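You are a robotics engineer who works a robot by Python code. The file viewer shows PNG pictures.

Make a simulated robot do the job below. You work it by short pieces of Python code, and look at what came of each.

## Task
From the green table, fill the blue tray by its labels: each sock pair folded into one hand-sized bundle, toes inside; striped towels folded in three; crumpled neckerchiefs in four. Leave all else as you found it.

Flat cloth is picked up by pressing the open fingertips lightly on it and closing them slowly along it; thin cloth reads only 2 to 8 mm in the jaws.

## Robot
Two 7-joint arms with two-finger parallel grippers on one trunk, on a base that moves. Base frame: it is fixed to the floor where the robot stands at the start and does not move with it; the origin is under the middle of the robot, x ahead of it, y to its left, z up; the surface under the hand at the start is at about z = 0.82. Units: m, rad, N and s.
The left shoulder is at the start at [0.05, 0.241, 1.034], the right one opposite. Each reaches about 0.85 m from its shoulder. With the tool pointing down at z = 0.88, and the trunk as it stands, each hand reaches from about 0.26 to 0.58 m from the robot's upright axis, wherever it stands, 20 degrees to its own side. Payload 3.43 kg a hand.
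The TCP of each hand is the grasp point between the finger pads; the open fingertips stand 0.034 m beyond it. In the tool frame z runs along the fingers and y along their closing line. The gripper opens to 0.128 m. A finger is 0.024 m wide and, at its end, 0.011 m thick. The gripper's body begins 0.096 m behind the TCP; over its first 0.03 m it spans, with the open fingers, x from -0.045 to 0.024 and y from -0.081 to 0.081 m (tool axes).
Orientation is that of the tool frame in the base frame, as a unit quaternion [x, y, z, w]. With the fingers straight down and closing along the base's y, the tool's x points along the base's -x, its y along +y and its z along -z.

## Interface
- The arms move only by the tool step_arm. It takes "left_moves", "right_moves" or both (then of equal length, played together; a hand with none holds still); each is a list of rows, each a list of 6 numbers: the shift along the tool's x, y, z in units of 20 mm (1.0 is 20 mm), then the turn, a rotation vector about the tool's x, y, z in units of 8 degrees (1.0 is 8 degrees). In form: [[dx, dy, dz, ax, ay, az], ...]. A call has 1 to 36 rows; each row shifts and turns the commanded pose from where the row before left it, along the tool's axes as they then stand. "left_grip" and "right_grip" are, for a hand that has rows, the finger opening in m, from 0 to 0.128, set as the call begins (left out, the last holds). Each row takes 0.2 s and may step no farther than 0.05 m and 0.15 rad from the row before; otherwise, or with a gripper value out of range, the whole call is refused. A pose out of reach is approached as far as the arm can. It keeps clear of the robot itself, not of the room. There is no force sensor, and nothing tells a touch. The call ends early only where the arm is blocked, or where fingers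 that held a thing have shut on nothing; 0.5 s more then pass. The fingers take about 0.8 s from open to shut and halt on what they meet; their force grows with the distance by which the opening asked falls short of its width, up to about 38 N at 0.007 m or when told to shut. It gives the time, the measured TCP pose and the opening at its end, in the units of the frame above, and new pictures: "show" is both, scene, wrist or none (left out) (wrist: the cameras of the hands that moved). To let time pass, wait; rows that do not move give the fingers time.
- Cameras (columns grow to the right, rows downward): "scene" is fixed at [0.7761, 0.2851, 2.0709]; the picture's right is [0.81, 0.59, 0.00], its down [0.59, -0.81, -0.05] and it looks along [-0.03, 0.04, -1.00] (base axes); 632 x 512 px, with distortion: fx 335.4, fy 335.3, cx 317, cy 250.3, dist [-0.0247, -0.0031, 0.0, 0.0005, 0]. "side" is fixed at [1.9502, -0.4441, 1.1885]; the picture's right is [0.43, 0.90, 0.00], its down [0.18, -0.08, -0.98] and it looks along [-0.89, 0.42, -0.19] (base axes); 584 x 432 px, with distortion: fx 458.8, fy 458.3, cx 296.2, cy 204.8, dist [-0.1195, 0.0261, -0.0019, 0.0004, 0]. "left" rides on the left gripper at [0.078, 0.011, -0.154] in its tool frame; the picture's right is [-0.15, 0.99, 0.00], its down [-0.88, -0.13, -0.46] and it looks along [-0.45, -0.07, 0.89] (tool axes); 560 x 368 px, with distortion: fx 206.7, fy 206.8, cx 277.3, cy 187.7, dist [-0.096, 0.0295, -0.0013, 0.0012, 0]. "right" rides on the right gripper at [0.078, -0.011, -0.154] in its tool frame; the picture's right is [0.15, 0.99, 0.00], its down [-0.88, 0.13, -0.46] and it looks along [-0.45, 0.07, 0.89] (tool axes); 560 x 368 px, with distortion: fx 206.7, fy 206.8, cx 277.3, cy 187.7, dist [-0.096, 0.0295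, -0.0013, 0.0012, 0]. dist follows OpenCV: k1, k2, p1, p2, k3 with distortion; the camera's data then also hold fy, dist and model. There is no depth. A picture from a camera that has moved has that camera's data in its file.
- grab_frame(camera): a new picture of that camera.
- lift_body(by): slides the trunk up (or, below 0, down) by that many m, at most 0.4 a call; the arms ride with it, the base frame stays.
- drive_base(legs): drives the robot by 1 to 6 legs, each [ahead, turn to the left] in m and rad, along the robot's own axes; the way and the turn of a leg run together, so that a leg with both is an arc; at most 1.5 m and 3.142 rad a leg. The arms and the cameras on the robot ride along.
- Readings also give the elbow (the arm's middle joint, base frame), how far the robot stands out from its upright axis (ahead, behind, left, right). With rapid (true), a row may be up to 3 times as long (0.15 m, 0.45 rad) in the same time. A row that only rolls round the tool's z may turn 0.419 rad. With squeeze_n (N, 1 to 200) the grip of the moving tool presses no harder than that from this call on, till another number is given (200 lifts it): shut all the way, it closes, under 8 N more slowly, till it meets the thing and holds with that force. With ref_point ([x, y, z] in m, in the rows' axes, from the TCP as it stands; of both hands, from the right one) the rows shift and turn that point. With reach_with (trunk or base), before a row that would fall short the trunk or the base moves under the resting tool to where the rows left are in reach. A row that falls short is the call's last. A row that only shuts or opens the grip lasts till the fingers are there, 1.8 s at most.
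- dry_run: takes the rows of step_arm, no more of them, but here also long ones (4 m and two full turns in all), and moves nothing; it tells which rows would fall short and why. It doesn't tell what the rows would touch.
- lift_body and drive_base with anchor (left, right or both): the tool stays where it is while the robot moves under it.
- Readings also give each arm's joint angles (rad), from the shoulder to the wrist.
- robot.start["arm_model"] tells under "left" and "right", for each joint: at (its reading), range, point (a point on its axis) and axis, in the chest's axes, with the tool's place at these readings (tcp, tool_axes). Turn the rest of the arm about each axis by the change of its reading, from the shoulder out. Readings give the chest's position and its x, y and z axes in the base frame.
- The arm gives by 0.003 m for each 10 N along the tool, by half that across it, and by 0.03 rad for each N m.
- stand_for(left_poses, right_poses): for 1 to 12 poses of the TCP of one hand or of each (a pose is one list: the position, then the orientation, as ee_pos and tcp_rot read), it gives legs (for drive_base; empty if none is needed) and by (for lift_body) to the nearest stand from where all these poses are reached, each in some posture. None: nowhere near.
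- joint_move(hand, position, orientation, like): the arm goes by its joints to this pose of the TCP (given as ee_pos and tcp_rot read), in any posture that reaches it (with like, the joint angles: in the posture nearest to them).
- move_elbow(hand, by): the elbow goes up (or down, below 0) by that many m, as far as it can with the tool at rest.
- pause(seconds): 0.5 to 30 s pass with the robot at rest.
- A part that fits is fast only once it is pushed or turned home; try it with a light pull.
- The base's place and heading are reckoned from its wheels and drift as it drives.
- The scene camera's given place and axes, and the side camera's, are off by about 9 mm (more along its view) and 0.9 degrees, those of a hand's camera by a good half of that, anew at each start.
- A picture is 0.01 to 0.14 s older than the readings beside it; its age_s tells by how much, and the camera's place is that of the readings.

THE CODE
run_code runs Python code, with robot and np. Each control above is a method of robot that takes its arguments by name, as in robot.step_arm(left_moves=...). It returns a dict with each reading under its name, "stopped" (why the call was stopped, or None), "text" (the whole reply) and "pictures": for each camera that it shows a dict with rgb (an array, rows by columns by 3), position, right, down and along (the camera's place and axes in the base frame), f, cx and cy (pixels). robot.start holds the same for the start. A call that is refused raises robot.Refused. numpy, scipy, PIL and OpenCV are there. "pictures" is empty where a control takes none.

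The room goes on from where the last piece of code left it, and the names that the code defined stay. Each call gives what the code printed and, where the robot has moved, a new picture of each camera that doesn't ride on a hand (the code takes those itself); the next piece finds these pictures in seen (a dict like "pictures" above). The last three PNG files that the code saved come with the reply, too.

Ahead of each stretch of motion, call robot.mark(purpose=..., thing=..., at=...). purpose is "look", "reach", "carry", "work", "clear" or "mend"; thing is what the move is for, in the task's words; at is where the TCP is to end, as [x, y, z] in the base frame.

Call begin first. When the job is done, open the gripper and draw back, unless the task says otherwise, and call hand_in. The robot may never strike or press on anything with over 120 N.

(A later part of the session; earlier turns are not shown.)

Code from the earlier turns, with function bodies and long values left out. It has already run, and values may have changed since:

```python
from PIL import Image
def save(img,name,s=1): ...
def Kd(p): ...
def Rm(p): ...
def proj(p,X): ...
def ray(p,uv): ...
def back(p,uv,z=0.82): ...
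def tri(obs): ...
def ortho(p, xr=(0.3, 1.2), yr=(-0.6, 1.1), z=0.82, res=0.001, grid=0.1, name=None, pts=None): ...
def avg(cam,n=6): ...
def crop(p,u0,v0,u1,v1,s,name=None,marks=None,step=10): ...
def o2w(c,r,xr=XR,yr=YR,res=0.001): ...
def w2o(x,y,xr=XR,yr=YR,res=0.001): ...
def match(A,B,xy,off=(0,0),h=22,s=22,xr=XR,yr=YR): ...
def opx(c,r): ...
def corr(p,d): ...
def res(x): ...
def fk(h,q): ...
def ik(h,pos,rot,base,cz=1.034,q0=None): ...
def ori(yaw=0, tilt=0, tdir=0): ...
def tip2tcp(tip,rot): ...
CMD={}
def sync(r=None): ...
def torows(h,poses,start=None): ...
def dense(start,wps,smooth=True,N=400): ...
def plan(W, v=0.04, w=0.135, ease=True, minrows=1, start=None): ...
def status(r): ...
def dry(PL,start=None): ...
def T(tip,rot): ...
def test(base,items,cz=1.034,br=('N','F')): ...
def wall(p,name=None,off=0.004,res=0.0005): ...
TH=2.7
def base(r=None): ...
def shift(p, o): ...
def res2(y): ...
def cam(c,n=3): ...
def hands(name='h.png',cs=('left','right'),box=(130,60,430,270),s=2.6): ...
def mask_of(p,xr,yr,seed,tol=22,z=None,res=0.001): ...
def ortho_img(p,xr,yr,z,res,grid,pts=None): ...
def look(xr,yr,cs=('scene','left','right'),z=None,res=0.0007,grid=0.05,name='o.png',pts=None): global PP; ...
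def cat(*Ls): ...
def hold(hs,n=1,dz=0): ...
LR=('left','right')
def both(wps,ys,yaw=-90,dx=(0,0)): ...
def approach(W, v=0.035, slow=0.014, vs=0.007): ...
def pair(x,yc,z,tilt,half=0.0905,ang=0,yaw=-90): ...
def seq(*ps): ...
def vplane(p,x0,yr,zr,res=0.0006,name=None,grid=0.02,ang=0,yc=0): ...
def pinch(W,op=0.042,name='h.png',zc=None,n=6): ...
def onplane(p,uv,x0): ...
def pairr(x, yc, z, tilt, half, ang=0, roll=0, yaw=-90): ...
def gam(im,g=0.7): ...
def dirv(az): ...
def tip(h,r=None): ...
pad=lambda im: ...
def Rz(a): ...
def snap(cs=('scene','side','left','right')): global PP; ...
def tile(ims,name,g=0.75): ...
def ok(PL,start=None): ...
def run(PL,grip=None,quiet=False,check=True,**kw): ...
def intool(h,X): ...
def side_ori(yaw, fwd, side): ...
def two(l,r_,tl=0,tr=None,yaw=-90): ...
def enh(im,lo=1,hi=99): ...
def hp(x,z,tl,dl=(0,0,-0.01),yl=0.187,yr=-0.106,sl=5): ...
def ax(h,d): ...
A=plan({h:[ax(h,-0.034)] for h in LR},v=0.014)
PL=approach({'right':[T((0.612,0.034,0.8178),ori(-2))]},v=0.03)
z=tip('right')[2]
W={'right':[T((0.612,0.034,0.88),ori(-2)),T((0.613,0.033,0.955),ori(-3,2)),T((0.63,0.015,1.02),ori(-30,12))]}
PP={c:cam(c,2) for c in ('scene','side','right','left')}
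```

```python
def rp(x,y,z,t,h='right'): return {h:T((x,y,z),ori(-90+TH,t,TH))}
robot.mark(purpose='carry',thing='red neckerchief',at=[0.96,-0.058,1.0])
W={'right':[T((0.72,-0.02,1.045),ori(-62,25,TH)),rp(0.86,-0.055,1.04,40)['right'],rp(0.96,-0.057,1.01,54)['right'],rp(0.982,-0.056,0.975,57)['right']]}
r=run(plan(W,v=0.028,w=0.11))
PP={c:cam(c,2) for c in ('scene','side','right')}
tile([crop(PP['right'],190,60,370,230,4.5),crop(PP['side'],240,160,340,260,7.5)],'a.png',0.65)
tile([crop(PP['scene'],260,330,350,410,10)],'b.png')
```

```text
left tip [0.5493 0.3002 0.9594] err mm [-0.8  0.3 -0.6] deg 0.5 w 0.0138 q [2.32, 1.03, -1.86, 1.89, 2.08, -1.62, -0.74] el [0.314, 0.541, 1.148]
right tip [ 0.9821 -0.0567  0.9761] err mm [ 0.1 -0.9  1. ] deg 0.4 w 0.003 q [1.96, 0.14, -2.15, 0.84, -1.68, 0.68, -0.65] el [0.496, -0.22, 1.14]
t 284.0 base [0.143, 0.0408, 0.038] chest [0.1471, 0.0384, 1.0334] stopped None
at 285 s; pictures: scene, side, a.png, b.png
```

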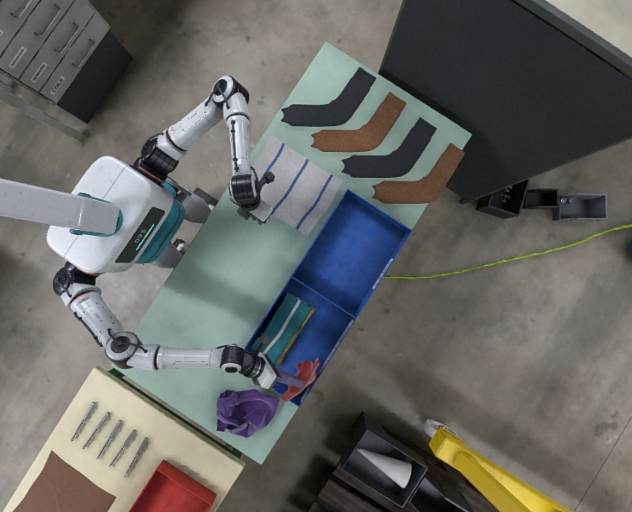

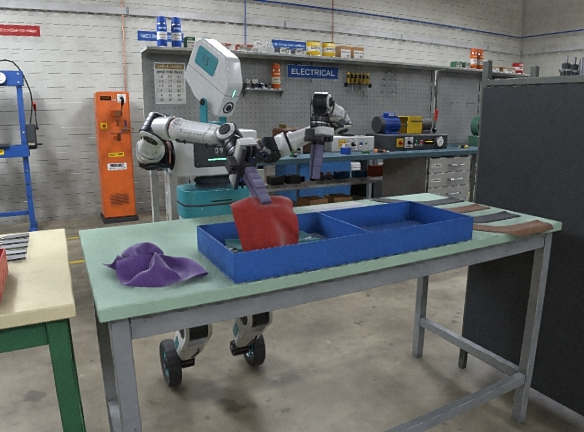

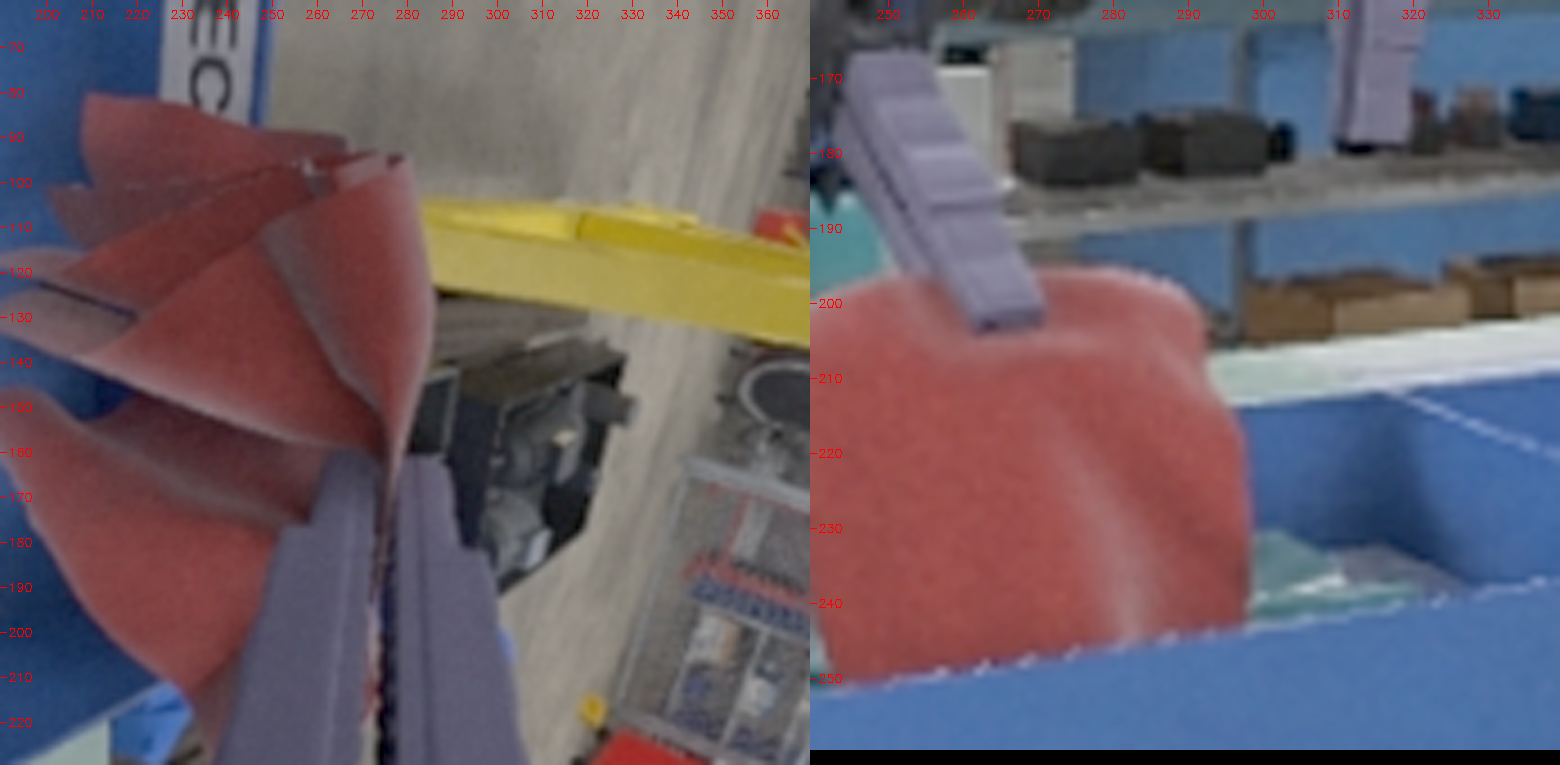

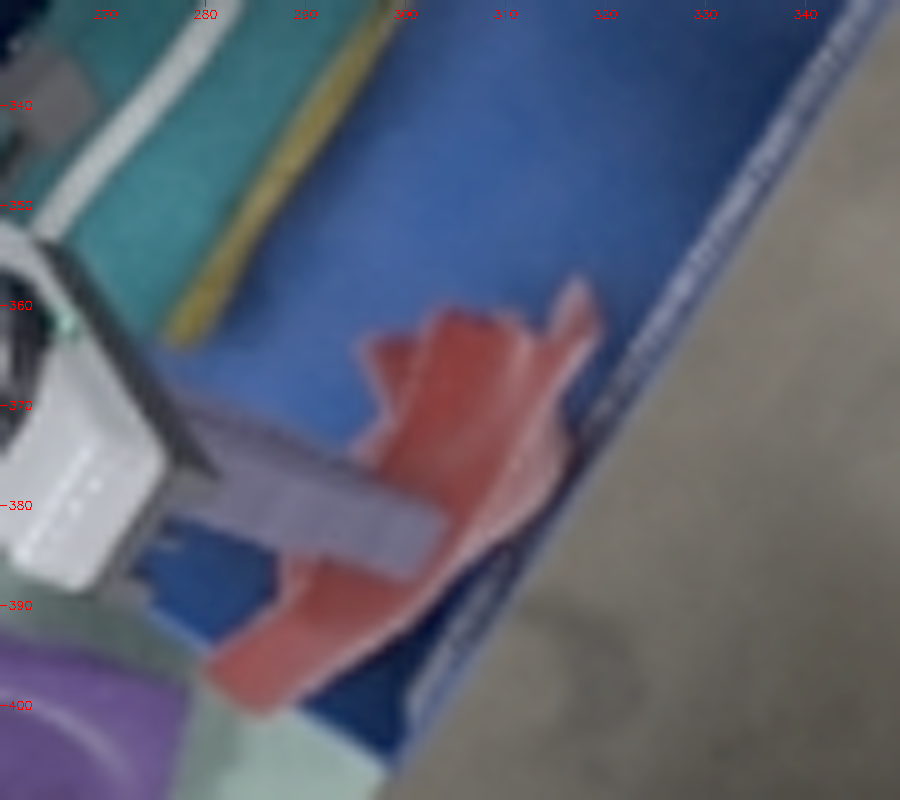

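```python
pr=cam('right',5)
tile([crop(pr,160,60,310,250,6)],'a.png',0.6)
for uv in [(208,81),(200,101),(202,122),(205,138),(186,118),(183,133),(186,147)]:
    print(uv,np.round(back(pr,[uv],0.86)[0],3),np.round(back(pr,[uv],0.88)[0],3))
print(np.round(back(PP['scene'],[(317,357),(295,364),(316,378)],0.87),3))
```

```text
(208, 81) [0.994 0.016 0.86 ] [0.977 0.016 0.88 ]
(200, 101) [ 0.984 -0.007  0.86 ] [ 0.968 -0.005  0.88 ]
(202, 122) [ 0.988 -0.031  0.86 ] [ 0.972 -0.027  0.88 ]
(205, 138) [ 0.993 -0.051  0.86 ] [ 0.977 -0.045  0.88 ]
(186, 118) [ 0.965 -0.026  0.86 ] [ 0.951 -0.023  0.88 ]
(183, 133) [ 0.961 -0.043  0.86 ] [ 0.948 -0.038  0.88 ]
(186, 147) [ 0.965 -0.06   0.86 ] [ 0.951 -0.053  0.88 ]
[[ 0.995  0.019  0.87 ]
 [ 0.945 -0.047  0.87 ]
 [ 1.036 -0.045  0.87 ]]
at 285 s; pictures: a.png
```

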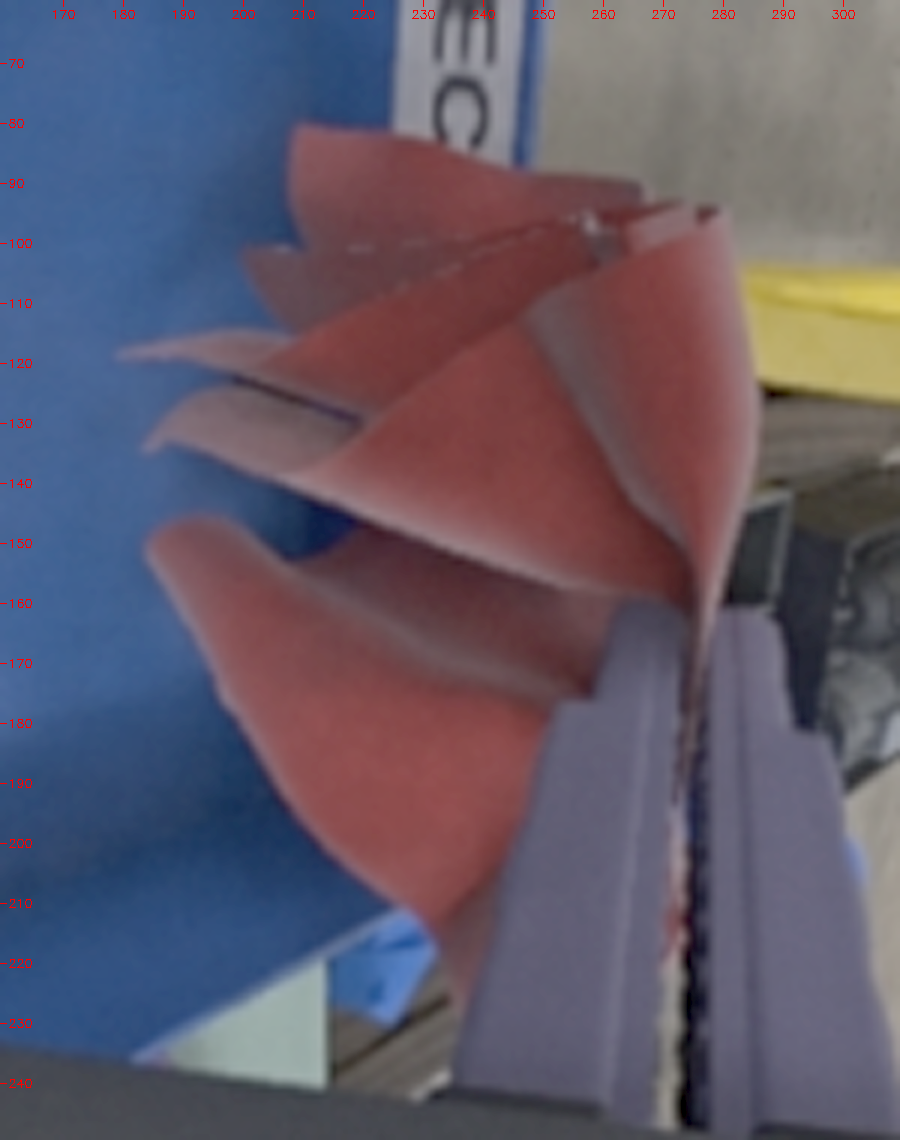

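```python
robot.mark(purpose='carry',thing='red neckerchief',at=[0.98,-0.056,1.01])
r=robot.drive_base(legs=[[0,0.68]],anchor='right');LAST=r
print(r['text'][:1500]);sync();status(r)
for tl in (15,20,25,30):
    q,e=ik('right',*rp(0.995,-0.056,0.96,tl)['right'],base(),q0=LAST['right_joint angles']);print(tl,np.round(q,2),round(e,4))
```

```text
clock: 290.9
left_ee_pos: [0.2926, 0.4962, 0.993]
left_tcp_rot: [0.431, 0.898, 0.007, 0.09]
left_width: 0.0138
left_joint angles: [2.307, 1.04, -1.845, 1.887, 2.072, -1.63, -0.742]
left_elbow: [-0.036, 0.537, 1.147]
right_ee_pos: [0.9533, -0.0652, 0.995]
right_tcp_rot: [0.611, 0.632, 0.346, 0.329]
right_width: 0.003
right_joint angles: [2.677, 1.354, -2.557, 1.731, -2.222, 1.101, -0.44]
right_elbow: [0.573, -0.311, 1.096]
trunk travel left (down, up): [-0.206, 0.196]
robot x, y, heading: [0.1445, 0.0406, 0.7]
stands out: [0.58, 0.28, 0.57, 0.63]
chest position: [0.1471, 0.0383, 1.0343]
chest axes: [[0.7634, 0.646, 0.0], [-0.646, 0.7634, 0.0], [0.0, 0.0, 1.0]]
left tip [0.2983 0.494  0.9596] err mm [0. 0. 0.] deg 0.0 w 0.0138 q [2.31, 1.04, -1.84, 1.89, 2.07, -1.63, -0.74] el [-0.036, 0.537, 1.147]
right tip [ 0.9818 -0.064   0.9765] err mm [0. 0. 0.] deg 0.0 w 0.003 q [2.68, 1.35, -2.56, 1.73, -2.22, 1.1, -0.44] el [0.573, -0.311, 1.096]
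t 290.9 base [0.1445, 0.0406, 0.7] chest [0.1471, 0.0383, 1.0343] stopped None
15 [ 1.97  0.64 -1.91  0.14 -1.47  1.6  -1.46] 0.0284
20 [ 2.13  0.85 -2.11  0.63 -1.4   1.47 -1.21] 0.0005
25 [ 2.24  0.95 -2.21  0.88 -1.45  1.37 -1.07] 0.0003
30 [ 2.33  1.02 -2.29  1.07 -1.52  1.28 -0.96] 0.0002
at 291 s; pictures: scene, side
```

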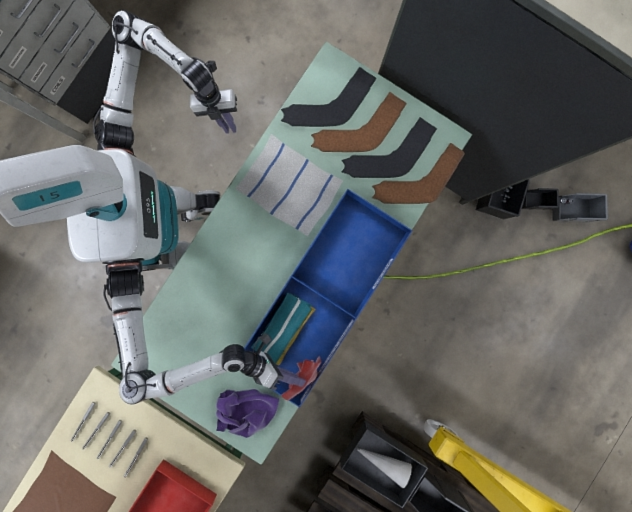

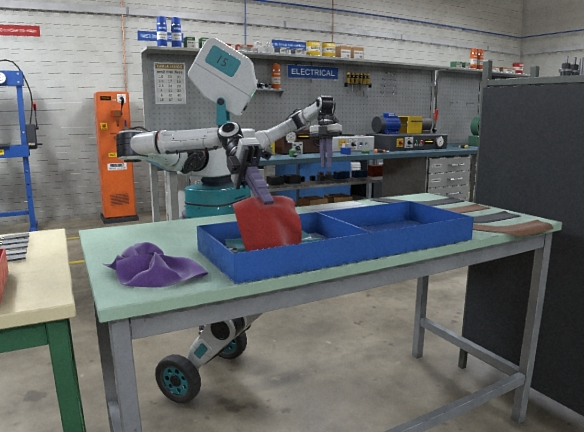

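```python
r=run(plan({'right':[rp(0.98,-0.064,0.975,21)['right']]},v=0.02,w=0.1))
PP={c:cam(c,3) for c in ('scene','side','right')}
tile([crop(PP['right'],180,50,340,240,5),crop(PP['side'],225,160,325,260,7.5)],'a.png',0.6)
Image.fromarray(np.hstack([ortho_img(PP[c],(0.70,1.08),(-0.22,0.30),0.888,0.0007,0.05,None) for c in ('scene','right')])).save('b.png')
```

```text
left tip [0.2983 0.494  0.9596] err mm [0. 0. 0.] deg 0.0 w 0.0138 q [2.31, 1.04, -1.85, 1.89, 2.07, -1.63, -0.74] el [-0.036, 0.537, 1.147]
right tip [ 0.9801 -0.064   0.9749] err mm [ 0.1 -0.  -0.1] deg 0.1 w 0.003 q [2.2, 0.94, -2.07, 0.81, -1.49, 1.5, -1.13] el [0.621, -0.192, 1.143]
t 293.3 base [0.1445, 0.0406, 0.7] chest [0.147, 0.0383, 1.0348] stopped None
at 295 s; pictures: scene, side, a.png, b.png
```

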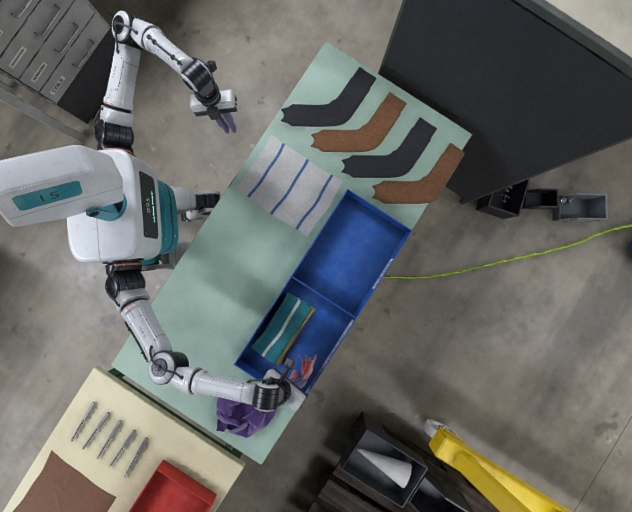

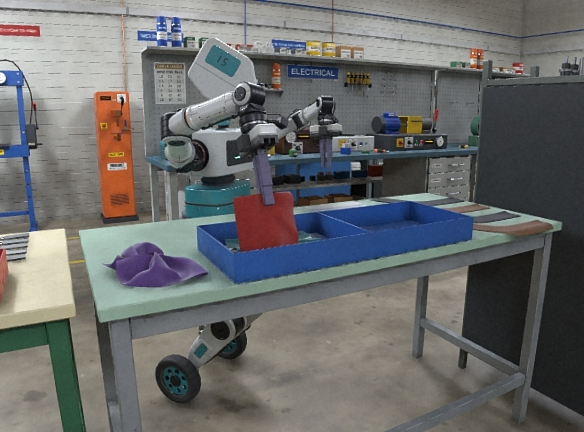

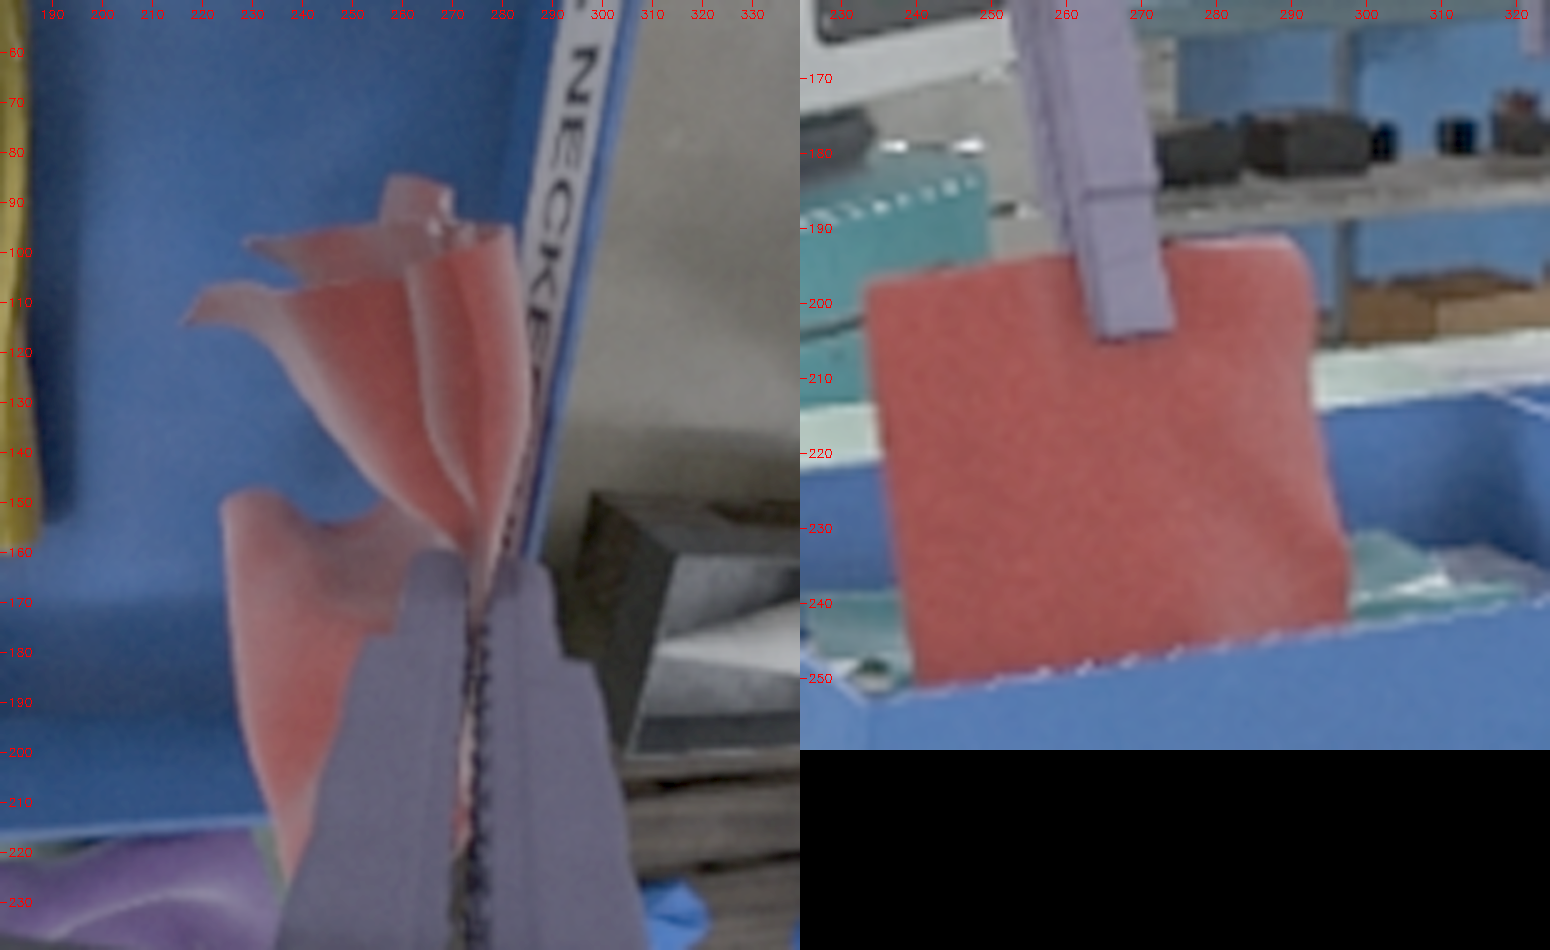

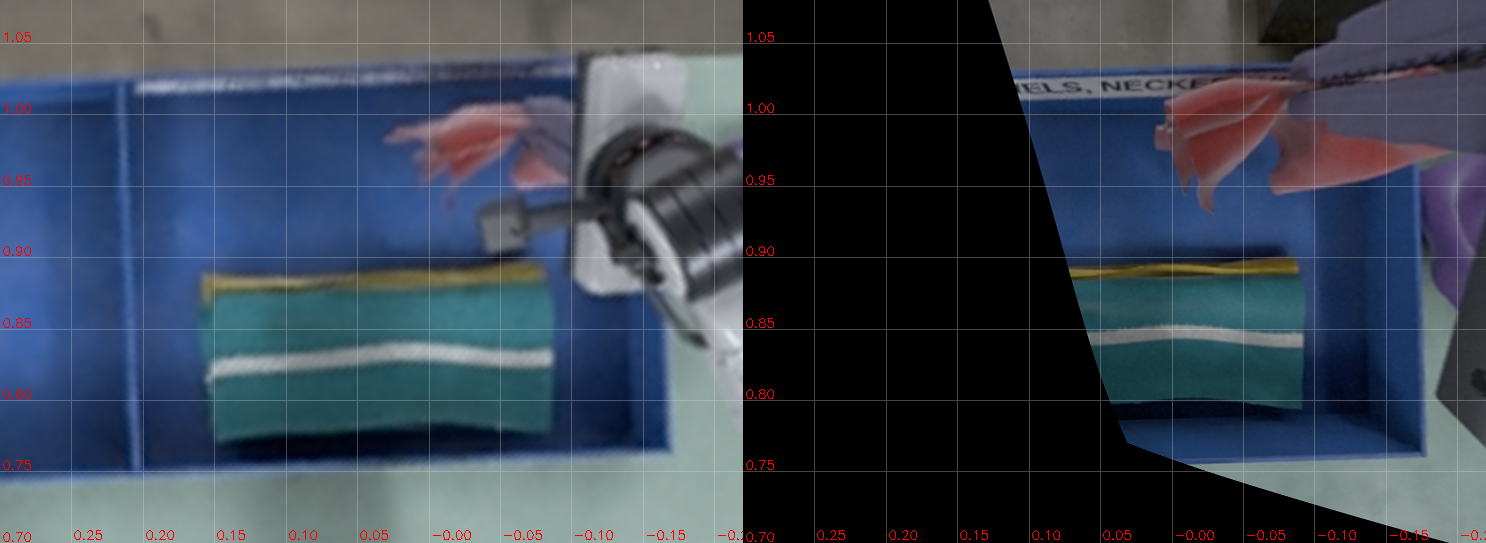

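```python
YR1=-0.069
robot.mark(purpose='carry',thing='red neckerchief',at=[0.85,YR1,1.02])
W=seq(rp(0.91,YR1,0.99,11),rp(0.848,YR1,0.985,2))
r=run(plan(W,v=0.018,w=0.1))
PP={c:cam(c,2) for c in ('scene','side','right')}
tile([crop(PP['right'],190,50,350,240,5),crop(PP['side'],205,150,305,250,7.5)],'a.png',0.6)
```

```text
left tip [0.2984 0.494  0.9596] err mm [0.1 0.  0. ] deg 0.0 w 0.0138 q [2.31, 1.04, -1.85, 1.89, 2.07, -1.63, -0.74] el [-0.036, 0.537, 1.147]
right tip [ 0.8478 -0.0695  0.9855] err mm [-0.2 -0.4  0.5] deg 0.1 w 0.003 q [2.34, 1.05, -2.04, 1.07, -1.38, 1.9, -0.96] el [0.607, -0.228, 1.146]
t 296.5 base [0.1445, 0.0406, 0.7] chest [0.1471, 0.0383, 1.0348] stopped None
at 298 s; pictures: scene, side, a.png
```

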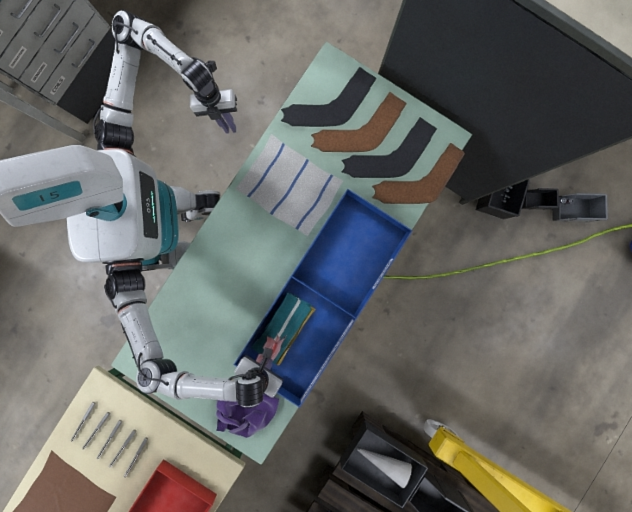

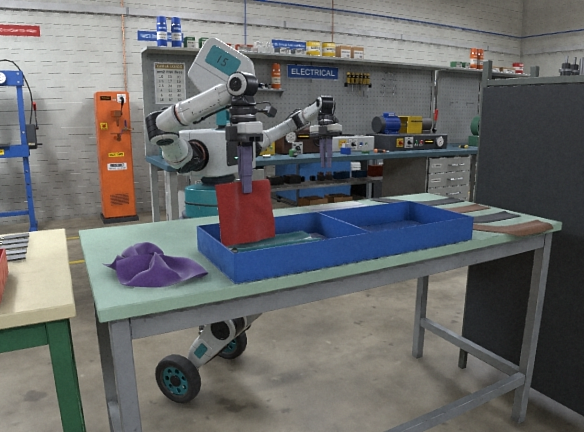

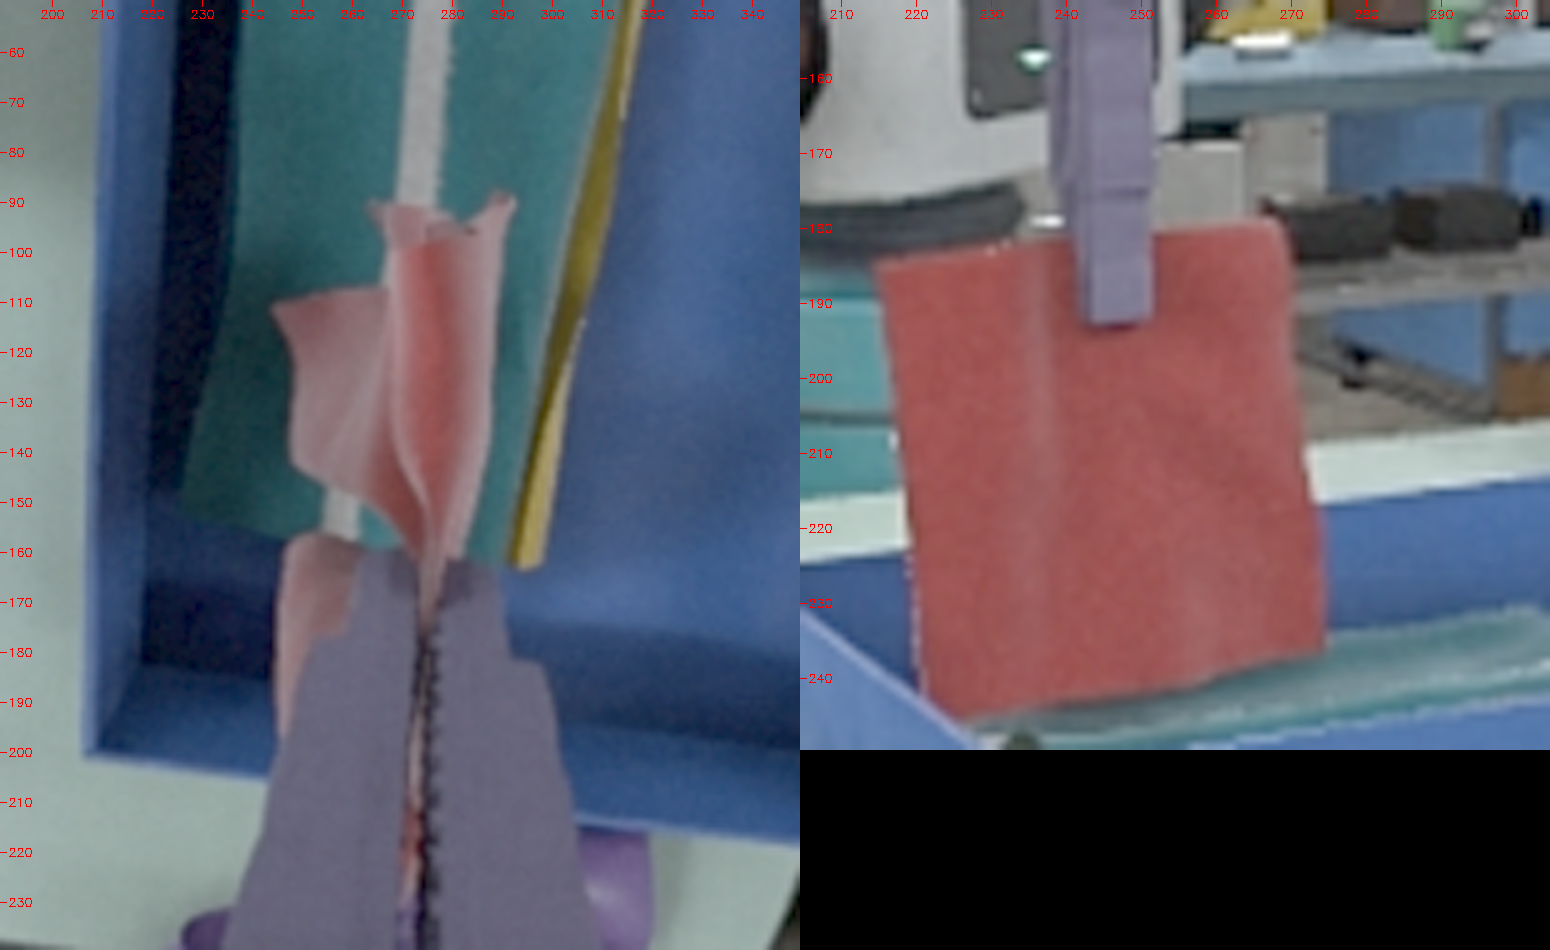

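```python
robot.mark(purpose='carry',thing='red neckerchief',at=[0.978,YR1+0.004,0.867])
W=seq(rp(0.853,YR1-0.001,0.968,2),rp(0.868,YR1-0.001,0.956,3),rp(0.893,YR1,0.935,4),rp(0.933,YR1+0.002,0.895,7),rp(0.966,YR1+0.003,0.856,10),rp(0.984,YR1+0.004,0.834,11))
r=run(plan(W,v=0.016,w=0.1))
PP={c:cam(c,2) for c in ('scene','side','right')}
tile([crop(PP['right'],150,40,350,240,4.5),crop(PP['scene'],255,330,335,410,9)],'a.png',0.6)
```

```text
left tip [0.298  0.4942 0.9596] err mm [-0.3  0.1  0. ] deg 0.1 w 0.0138 q [2.31, 1.04, -1.85, 1.89, 2.07, -1.63, -0.74] el [-0.036, 0.537, 1.147]
right tip [ 0.9848 -0.0648  0.8373] err mm [0.6 0.2 3.2] deg 0.4 w 0.0032 q [1.87, 0.88, -2.04, 0.57, -1.33, 1.41, -1.26] el [0.644, -0.154, 1.087]
t 301.1 base [0.1445, 0.0406, 0.7] chest [0.1466, 0.0385, 1.0346] stopped None
at 301 s; pictures: scene, side, a.png
```

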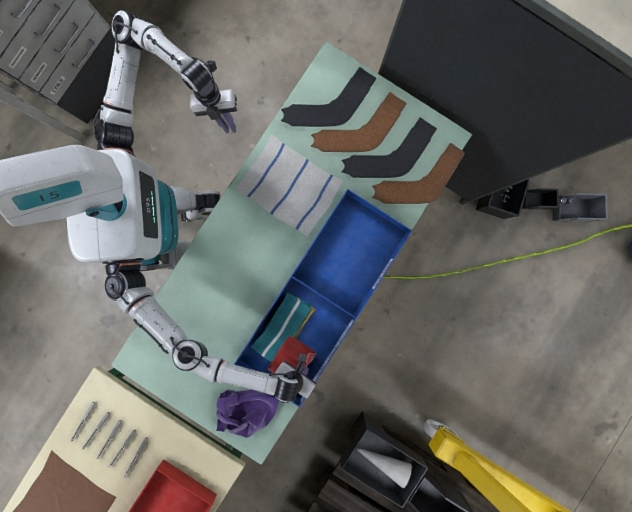

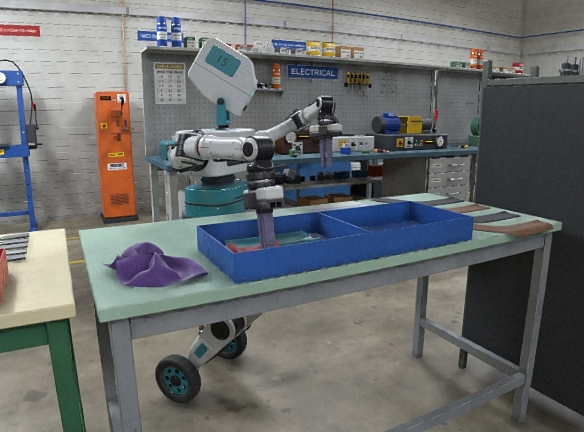

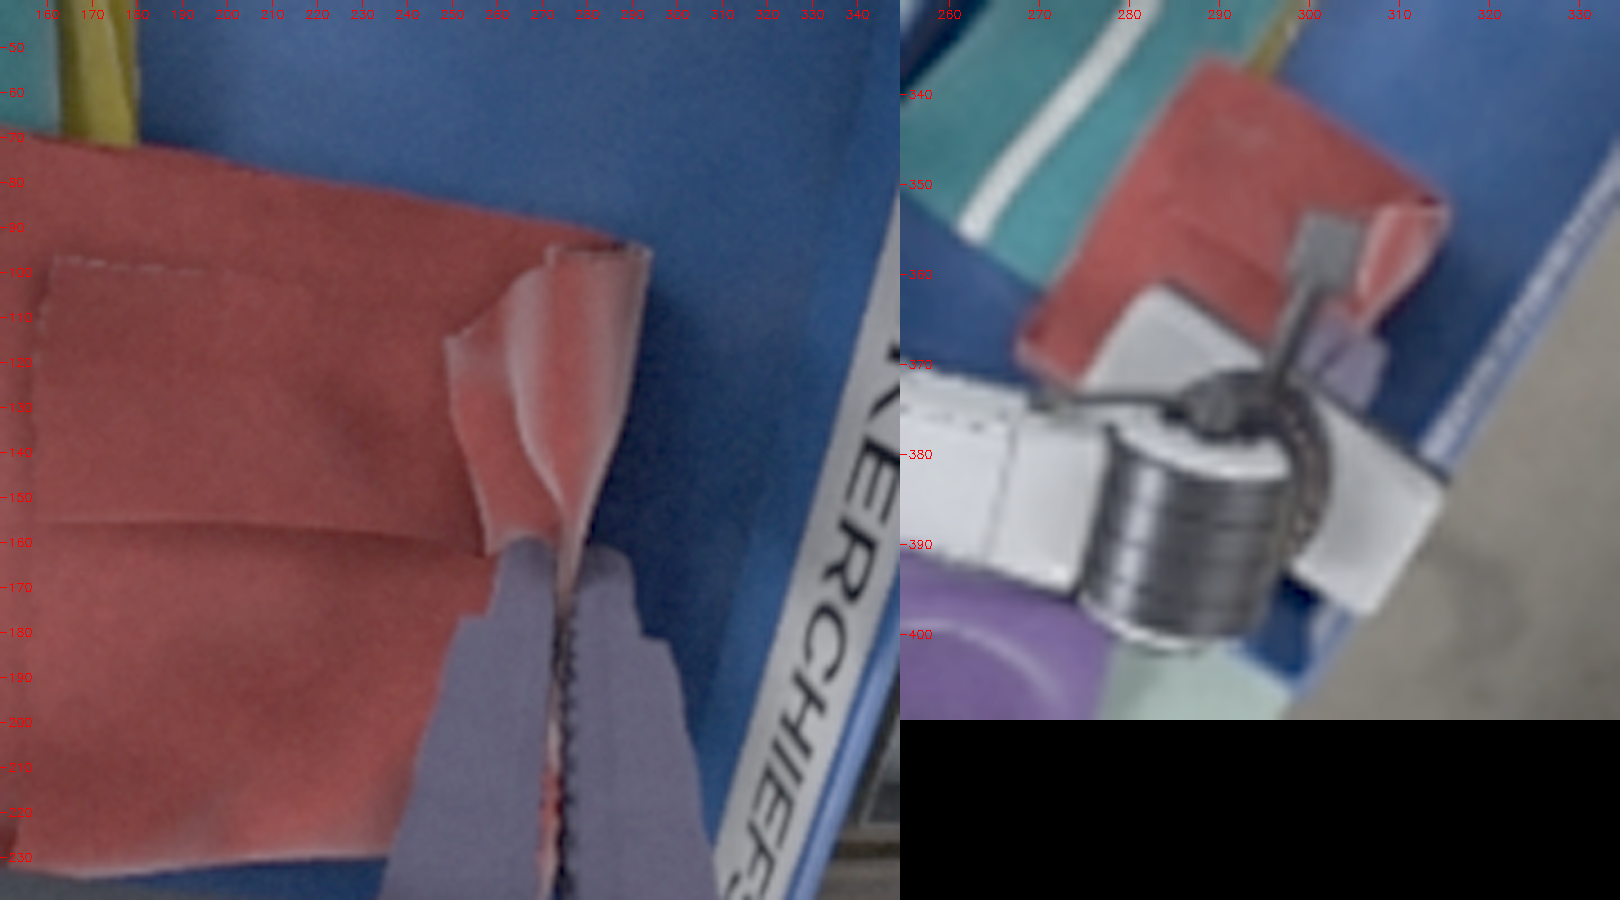

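```python
robot.mark(purpose='clear',thing='red neckerchief',at=[0.97,-0.06,0.99])
r=run({'right':[rp(0.985,YR1+0.004,0.838,11)['right']]*2},grip={'right':0.014},squeeze_n=200,quiet=True)
W=seq(rp(0.995,YR1+0.0045,0.844,12),rp(1.003,YR1+0.005,0.857,14),rp(1.002,YR1+0.005,0.885,16),rp(0.975,YR1-0.02,0.955,18))
r=run(plan(W,v=0.016,w=0.1))
look((0.72,1.08),(-0.22,0.25),cs=('scene','right'),res=0.0006,z=0.835)
tile([crop(PP['right'],150,40,350,240,4.5),crop(cam('side'),215,200,335,270,7.5)],'a.png',0.6)
```

```text
left tip [0.2984 0.494  0.9596] err mm [0.1 0.  0. ] deg 0.0 w 0.0138 q [2.31, 1.04, -1.85, 1.89, 2.07, -1.63, -0.74] el [-0.036, 0.537, 1.147]
right tip [ 0.9755 -0.0893  0.9553] err mm [ 0.6 -0.4  0.4] deg 0.2 w 0.0143 q [2.18, 0.98, -2.06, 0.77, -1.48, 1.53, -1.19] el [0.623, -0.199, 1.134]
t 304.3 base [0.1445, 0.0406, 0.7] chest [0.1471, 0.0383, 1.0345] stopped None
at 305 s; pictures: scene, side, o.png, a.png
```

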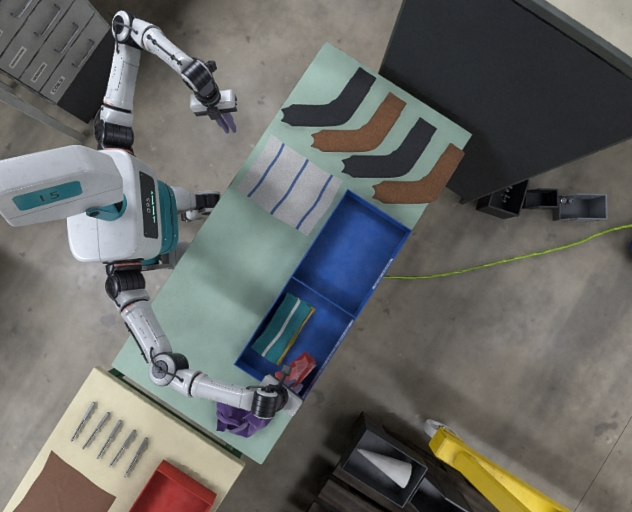

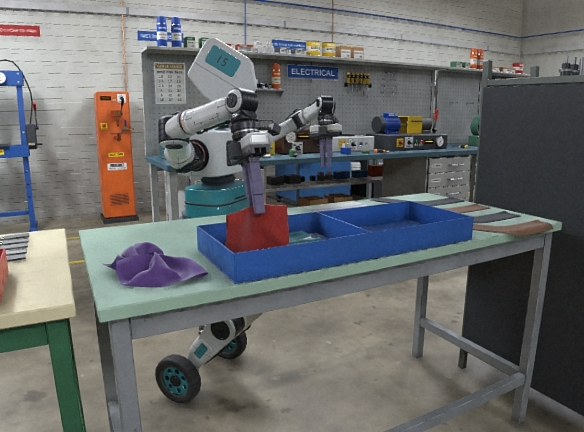

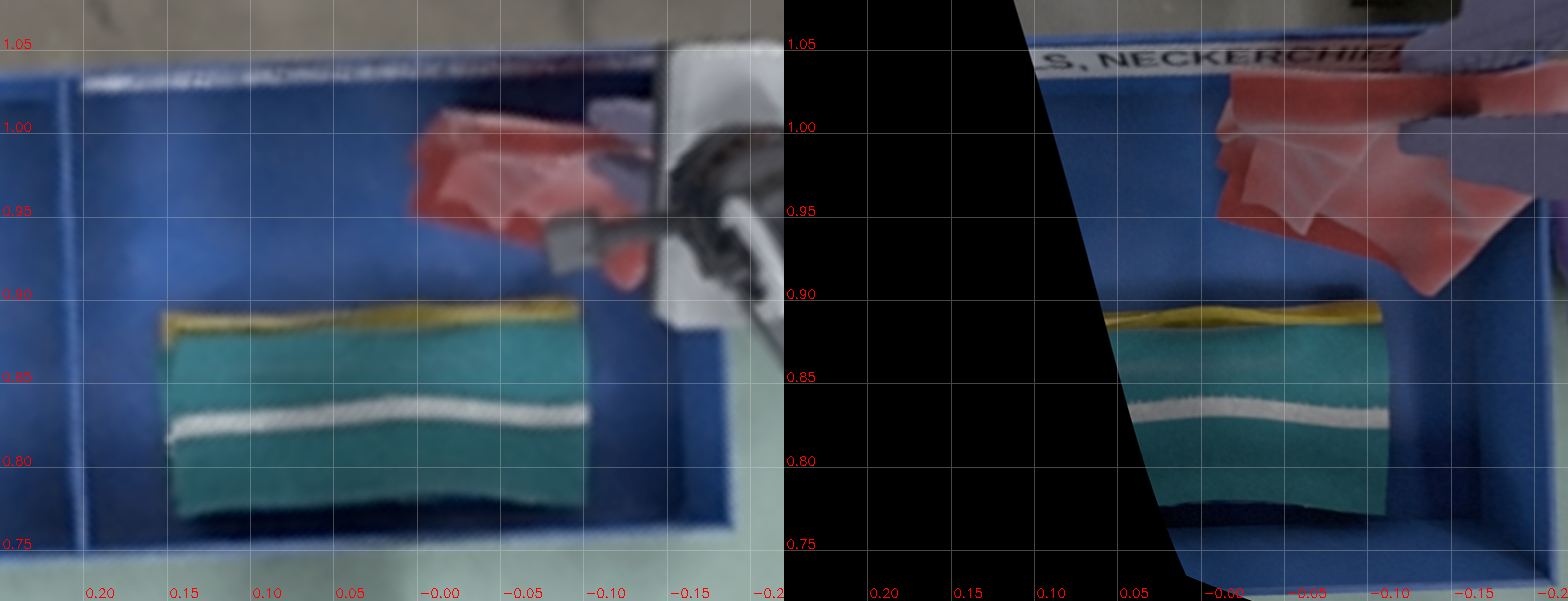

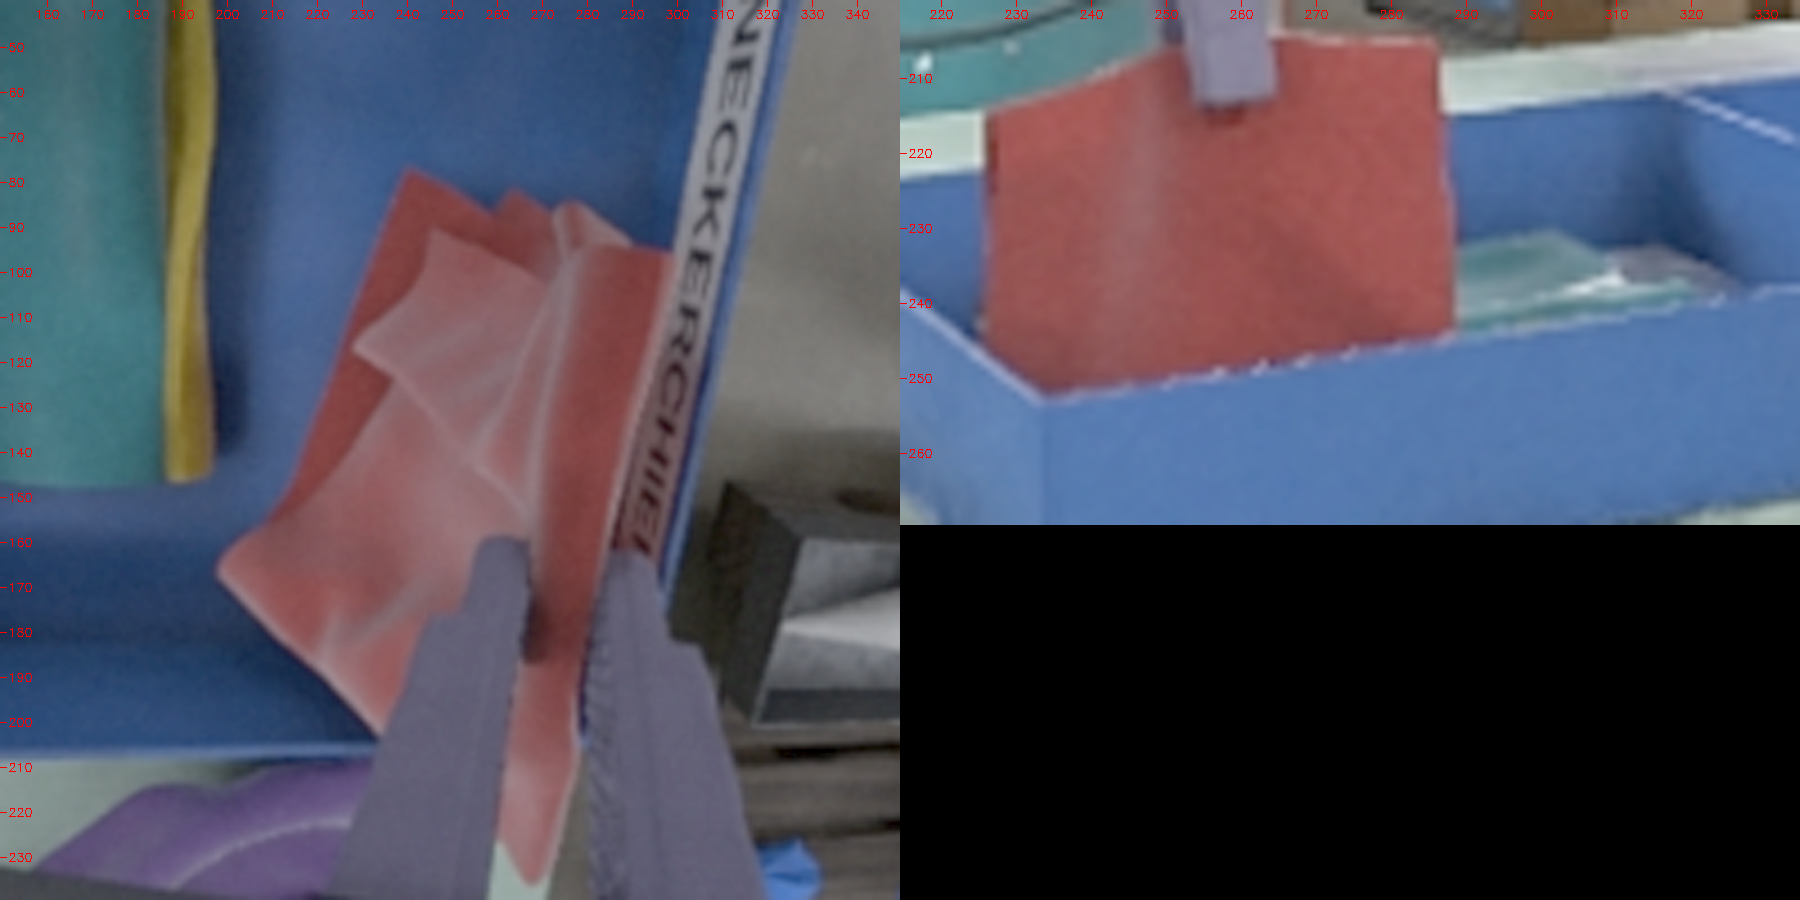

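```python
PP={c:cam(c,6) for c in ('scene','side','right')}
pr=PP['right'];ps=PP['scene']
tile([crop(pr,215,65,315,195,8),crop(ps,275,342,325,392,16)],'a.png',0.6)
for z in (0.83,0.88,0.92,0.95,0.97):
    print(z,np.round(back(pr,[(240,77),(263,82),(273,85),(277,84),(246,90),(275,95),(298,96)],z)[:,:2],3).tolist())
print(np.round(back(ps,[(300,351)],0.825),3),np.round(back(ps,[(315,361),(311,357),(309,355)],0.93),3))
```

```text
0.83 [[0.95, -0.009], [0.982, -0.01], [0.996, -0.011], [1.002, -0.008], [0.96, -0.024], [1.002, -0.023], [1.037, -0.018]]
0.88 [[0.943, -0.01], [0.969, -0.01], [0.981, -0.011], [0.986, -0.009], [0.951, -0.022], [0.986, -0.022], [1.015, -0.018]]
0.92 [[0.937, -0.011], [0.959, -0.011], [0.97, -0.012], [0.973, -0.01], [0.944, -0.021], [0.973, -0.021], [0.998, -0.017]]
0.95 [[0.933, -0.011], [0.952, -0.011], [0.961, -0.012], [0.964, -0.011], [0.939, -0.02], [0.964, -0.02], [0.985, -0.017]]
0.97 [[0.93, -0.012], [0.947, -0.012], [0.955, -0.012], [0.958, -0.011], [0.935, -0.019], [0.958, -0.019], [0.976, -0.016]]
[[ 0.938 -0.01   0.825]] [[0.987 0.017 0.93 ]
 [0.968 0.02  0.93 ]
 [0.958 0.022 0.93 ]]
at 305 s; pictures: a.png
```

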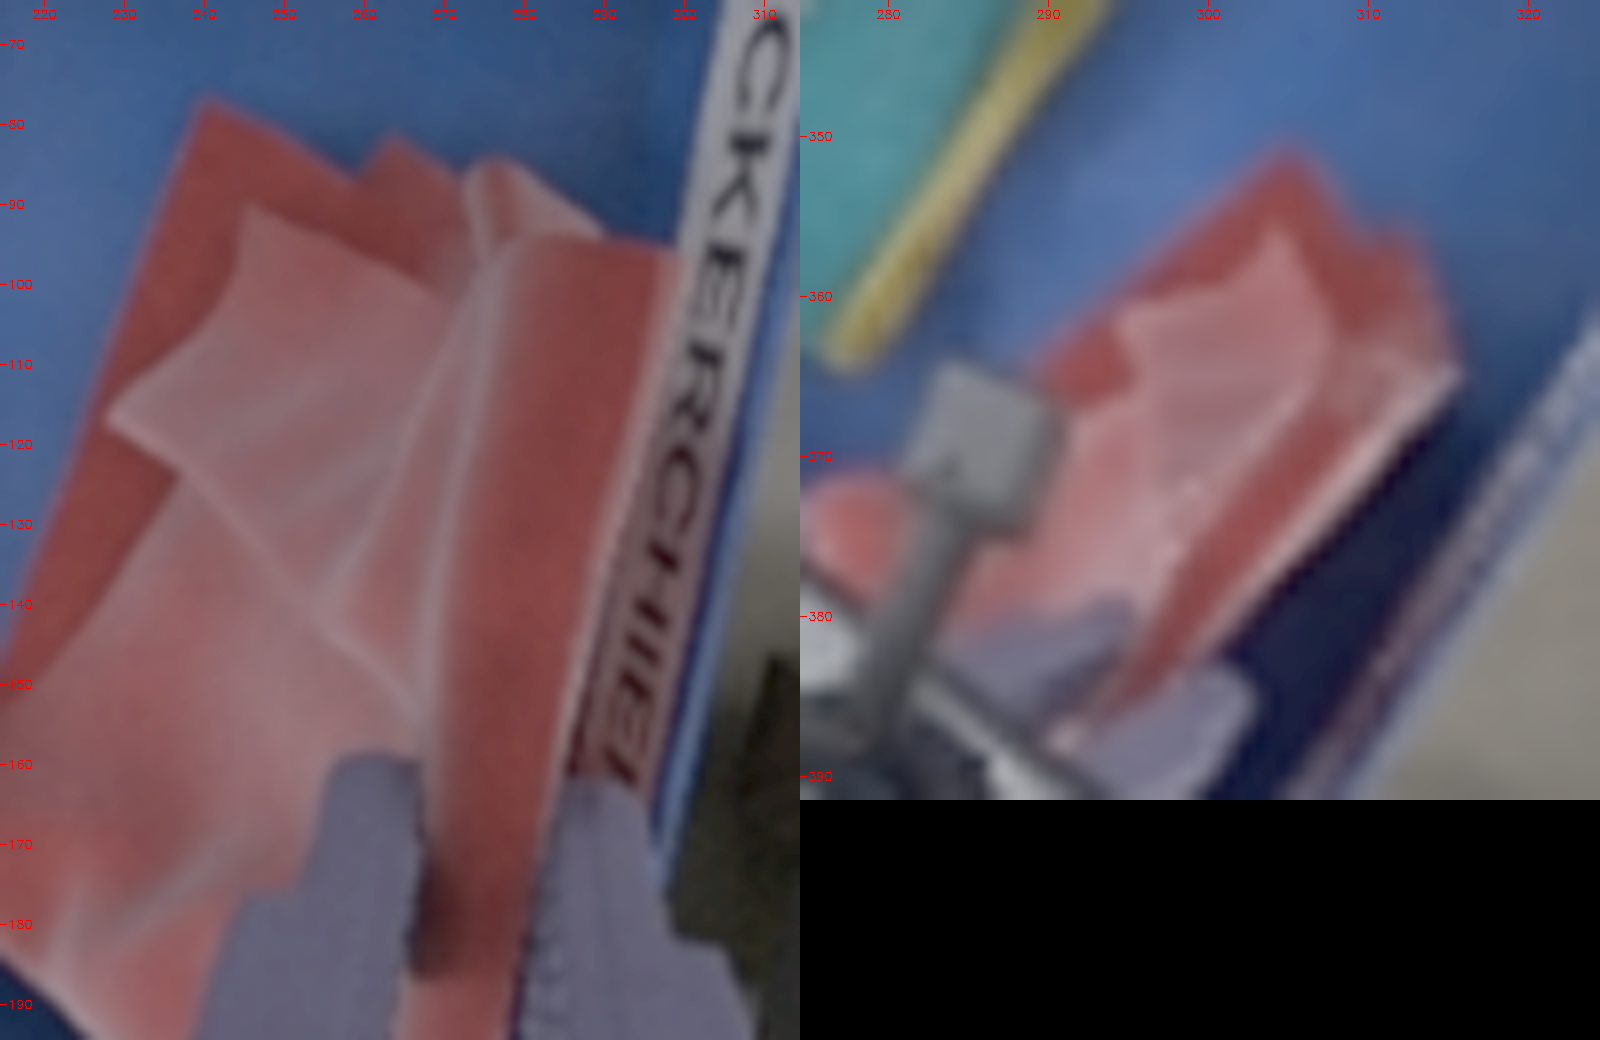

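```python
robot.mark(purpose='mend',thing='red neckerchief',at=[0.99,-0.085,0.945])
r=run(plan(rp2:= {'right':[rp(1.0,-0.086,0.913,18)['right']]},v=0.014))
PP={c:cam(c,5) for c in ('scene','side','right')}
pr=PP['right'];ps=PP['scene']
tile([crop(pr,185,65,315,215,7),crop(ps,275,342,325,392,14)],'a.png',0.6)
tile([crop(PP['side'],215,200,335,270,9)],'b.png',0.6)
```

```text
left tip [0.2984 0.494  0.9596] err mm [0.1 0.  0. ] deg 0.0 w 0.0138 q [2.31, 1.04, -1.85, 1.89, 2.07, -1.63, -0.74] el [-0.036, 0.537, 1.147]
right tip [ 0.9999 -0.0857  0.9132] err mm [-0.   0.5  0.3] deg 0.3 w 0.0143 q [2.04, 0.92, -2.04, 0.63, -1.44, 1.44, -1.25] el [0.634, -0.176, 1.116]
t 306.3 base [0.1445, 0.0406, 0.7] chest [0.1471, 0.0384, 1.0345] stopped None
at 306 s; pictures: scene, side, a.png, b.png
```

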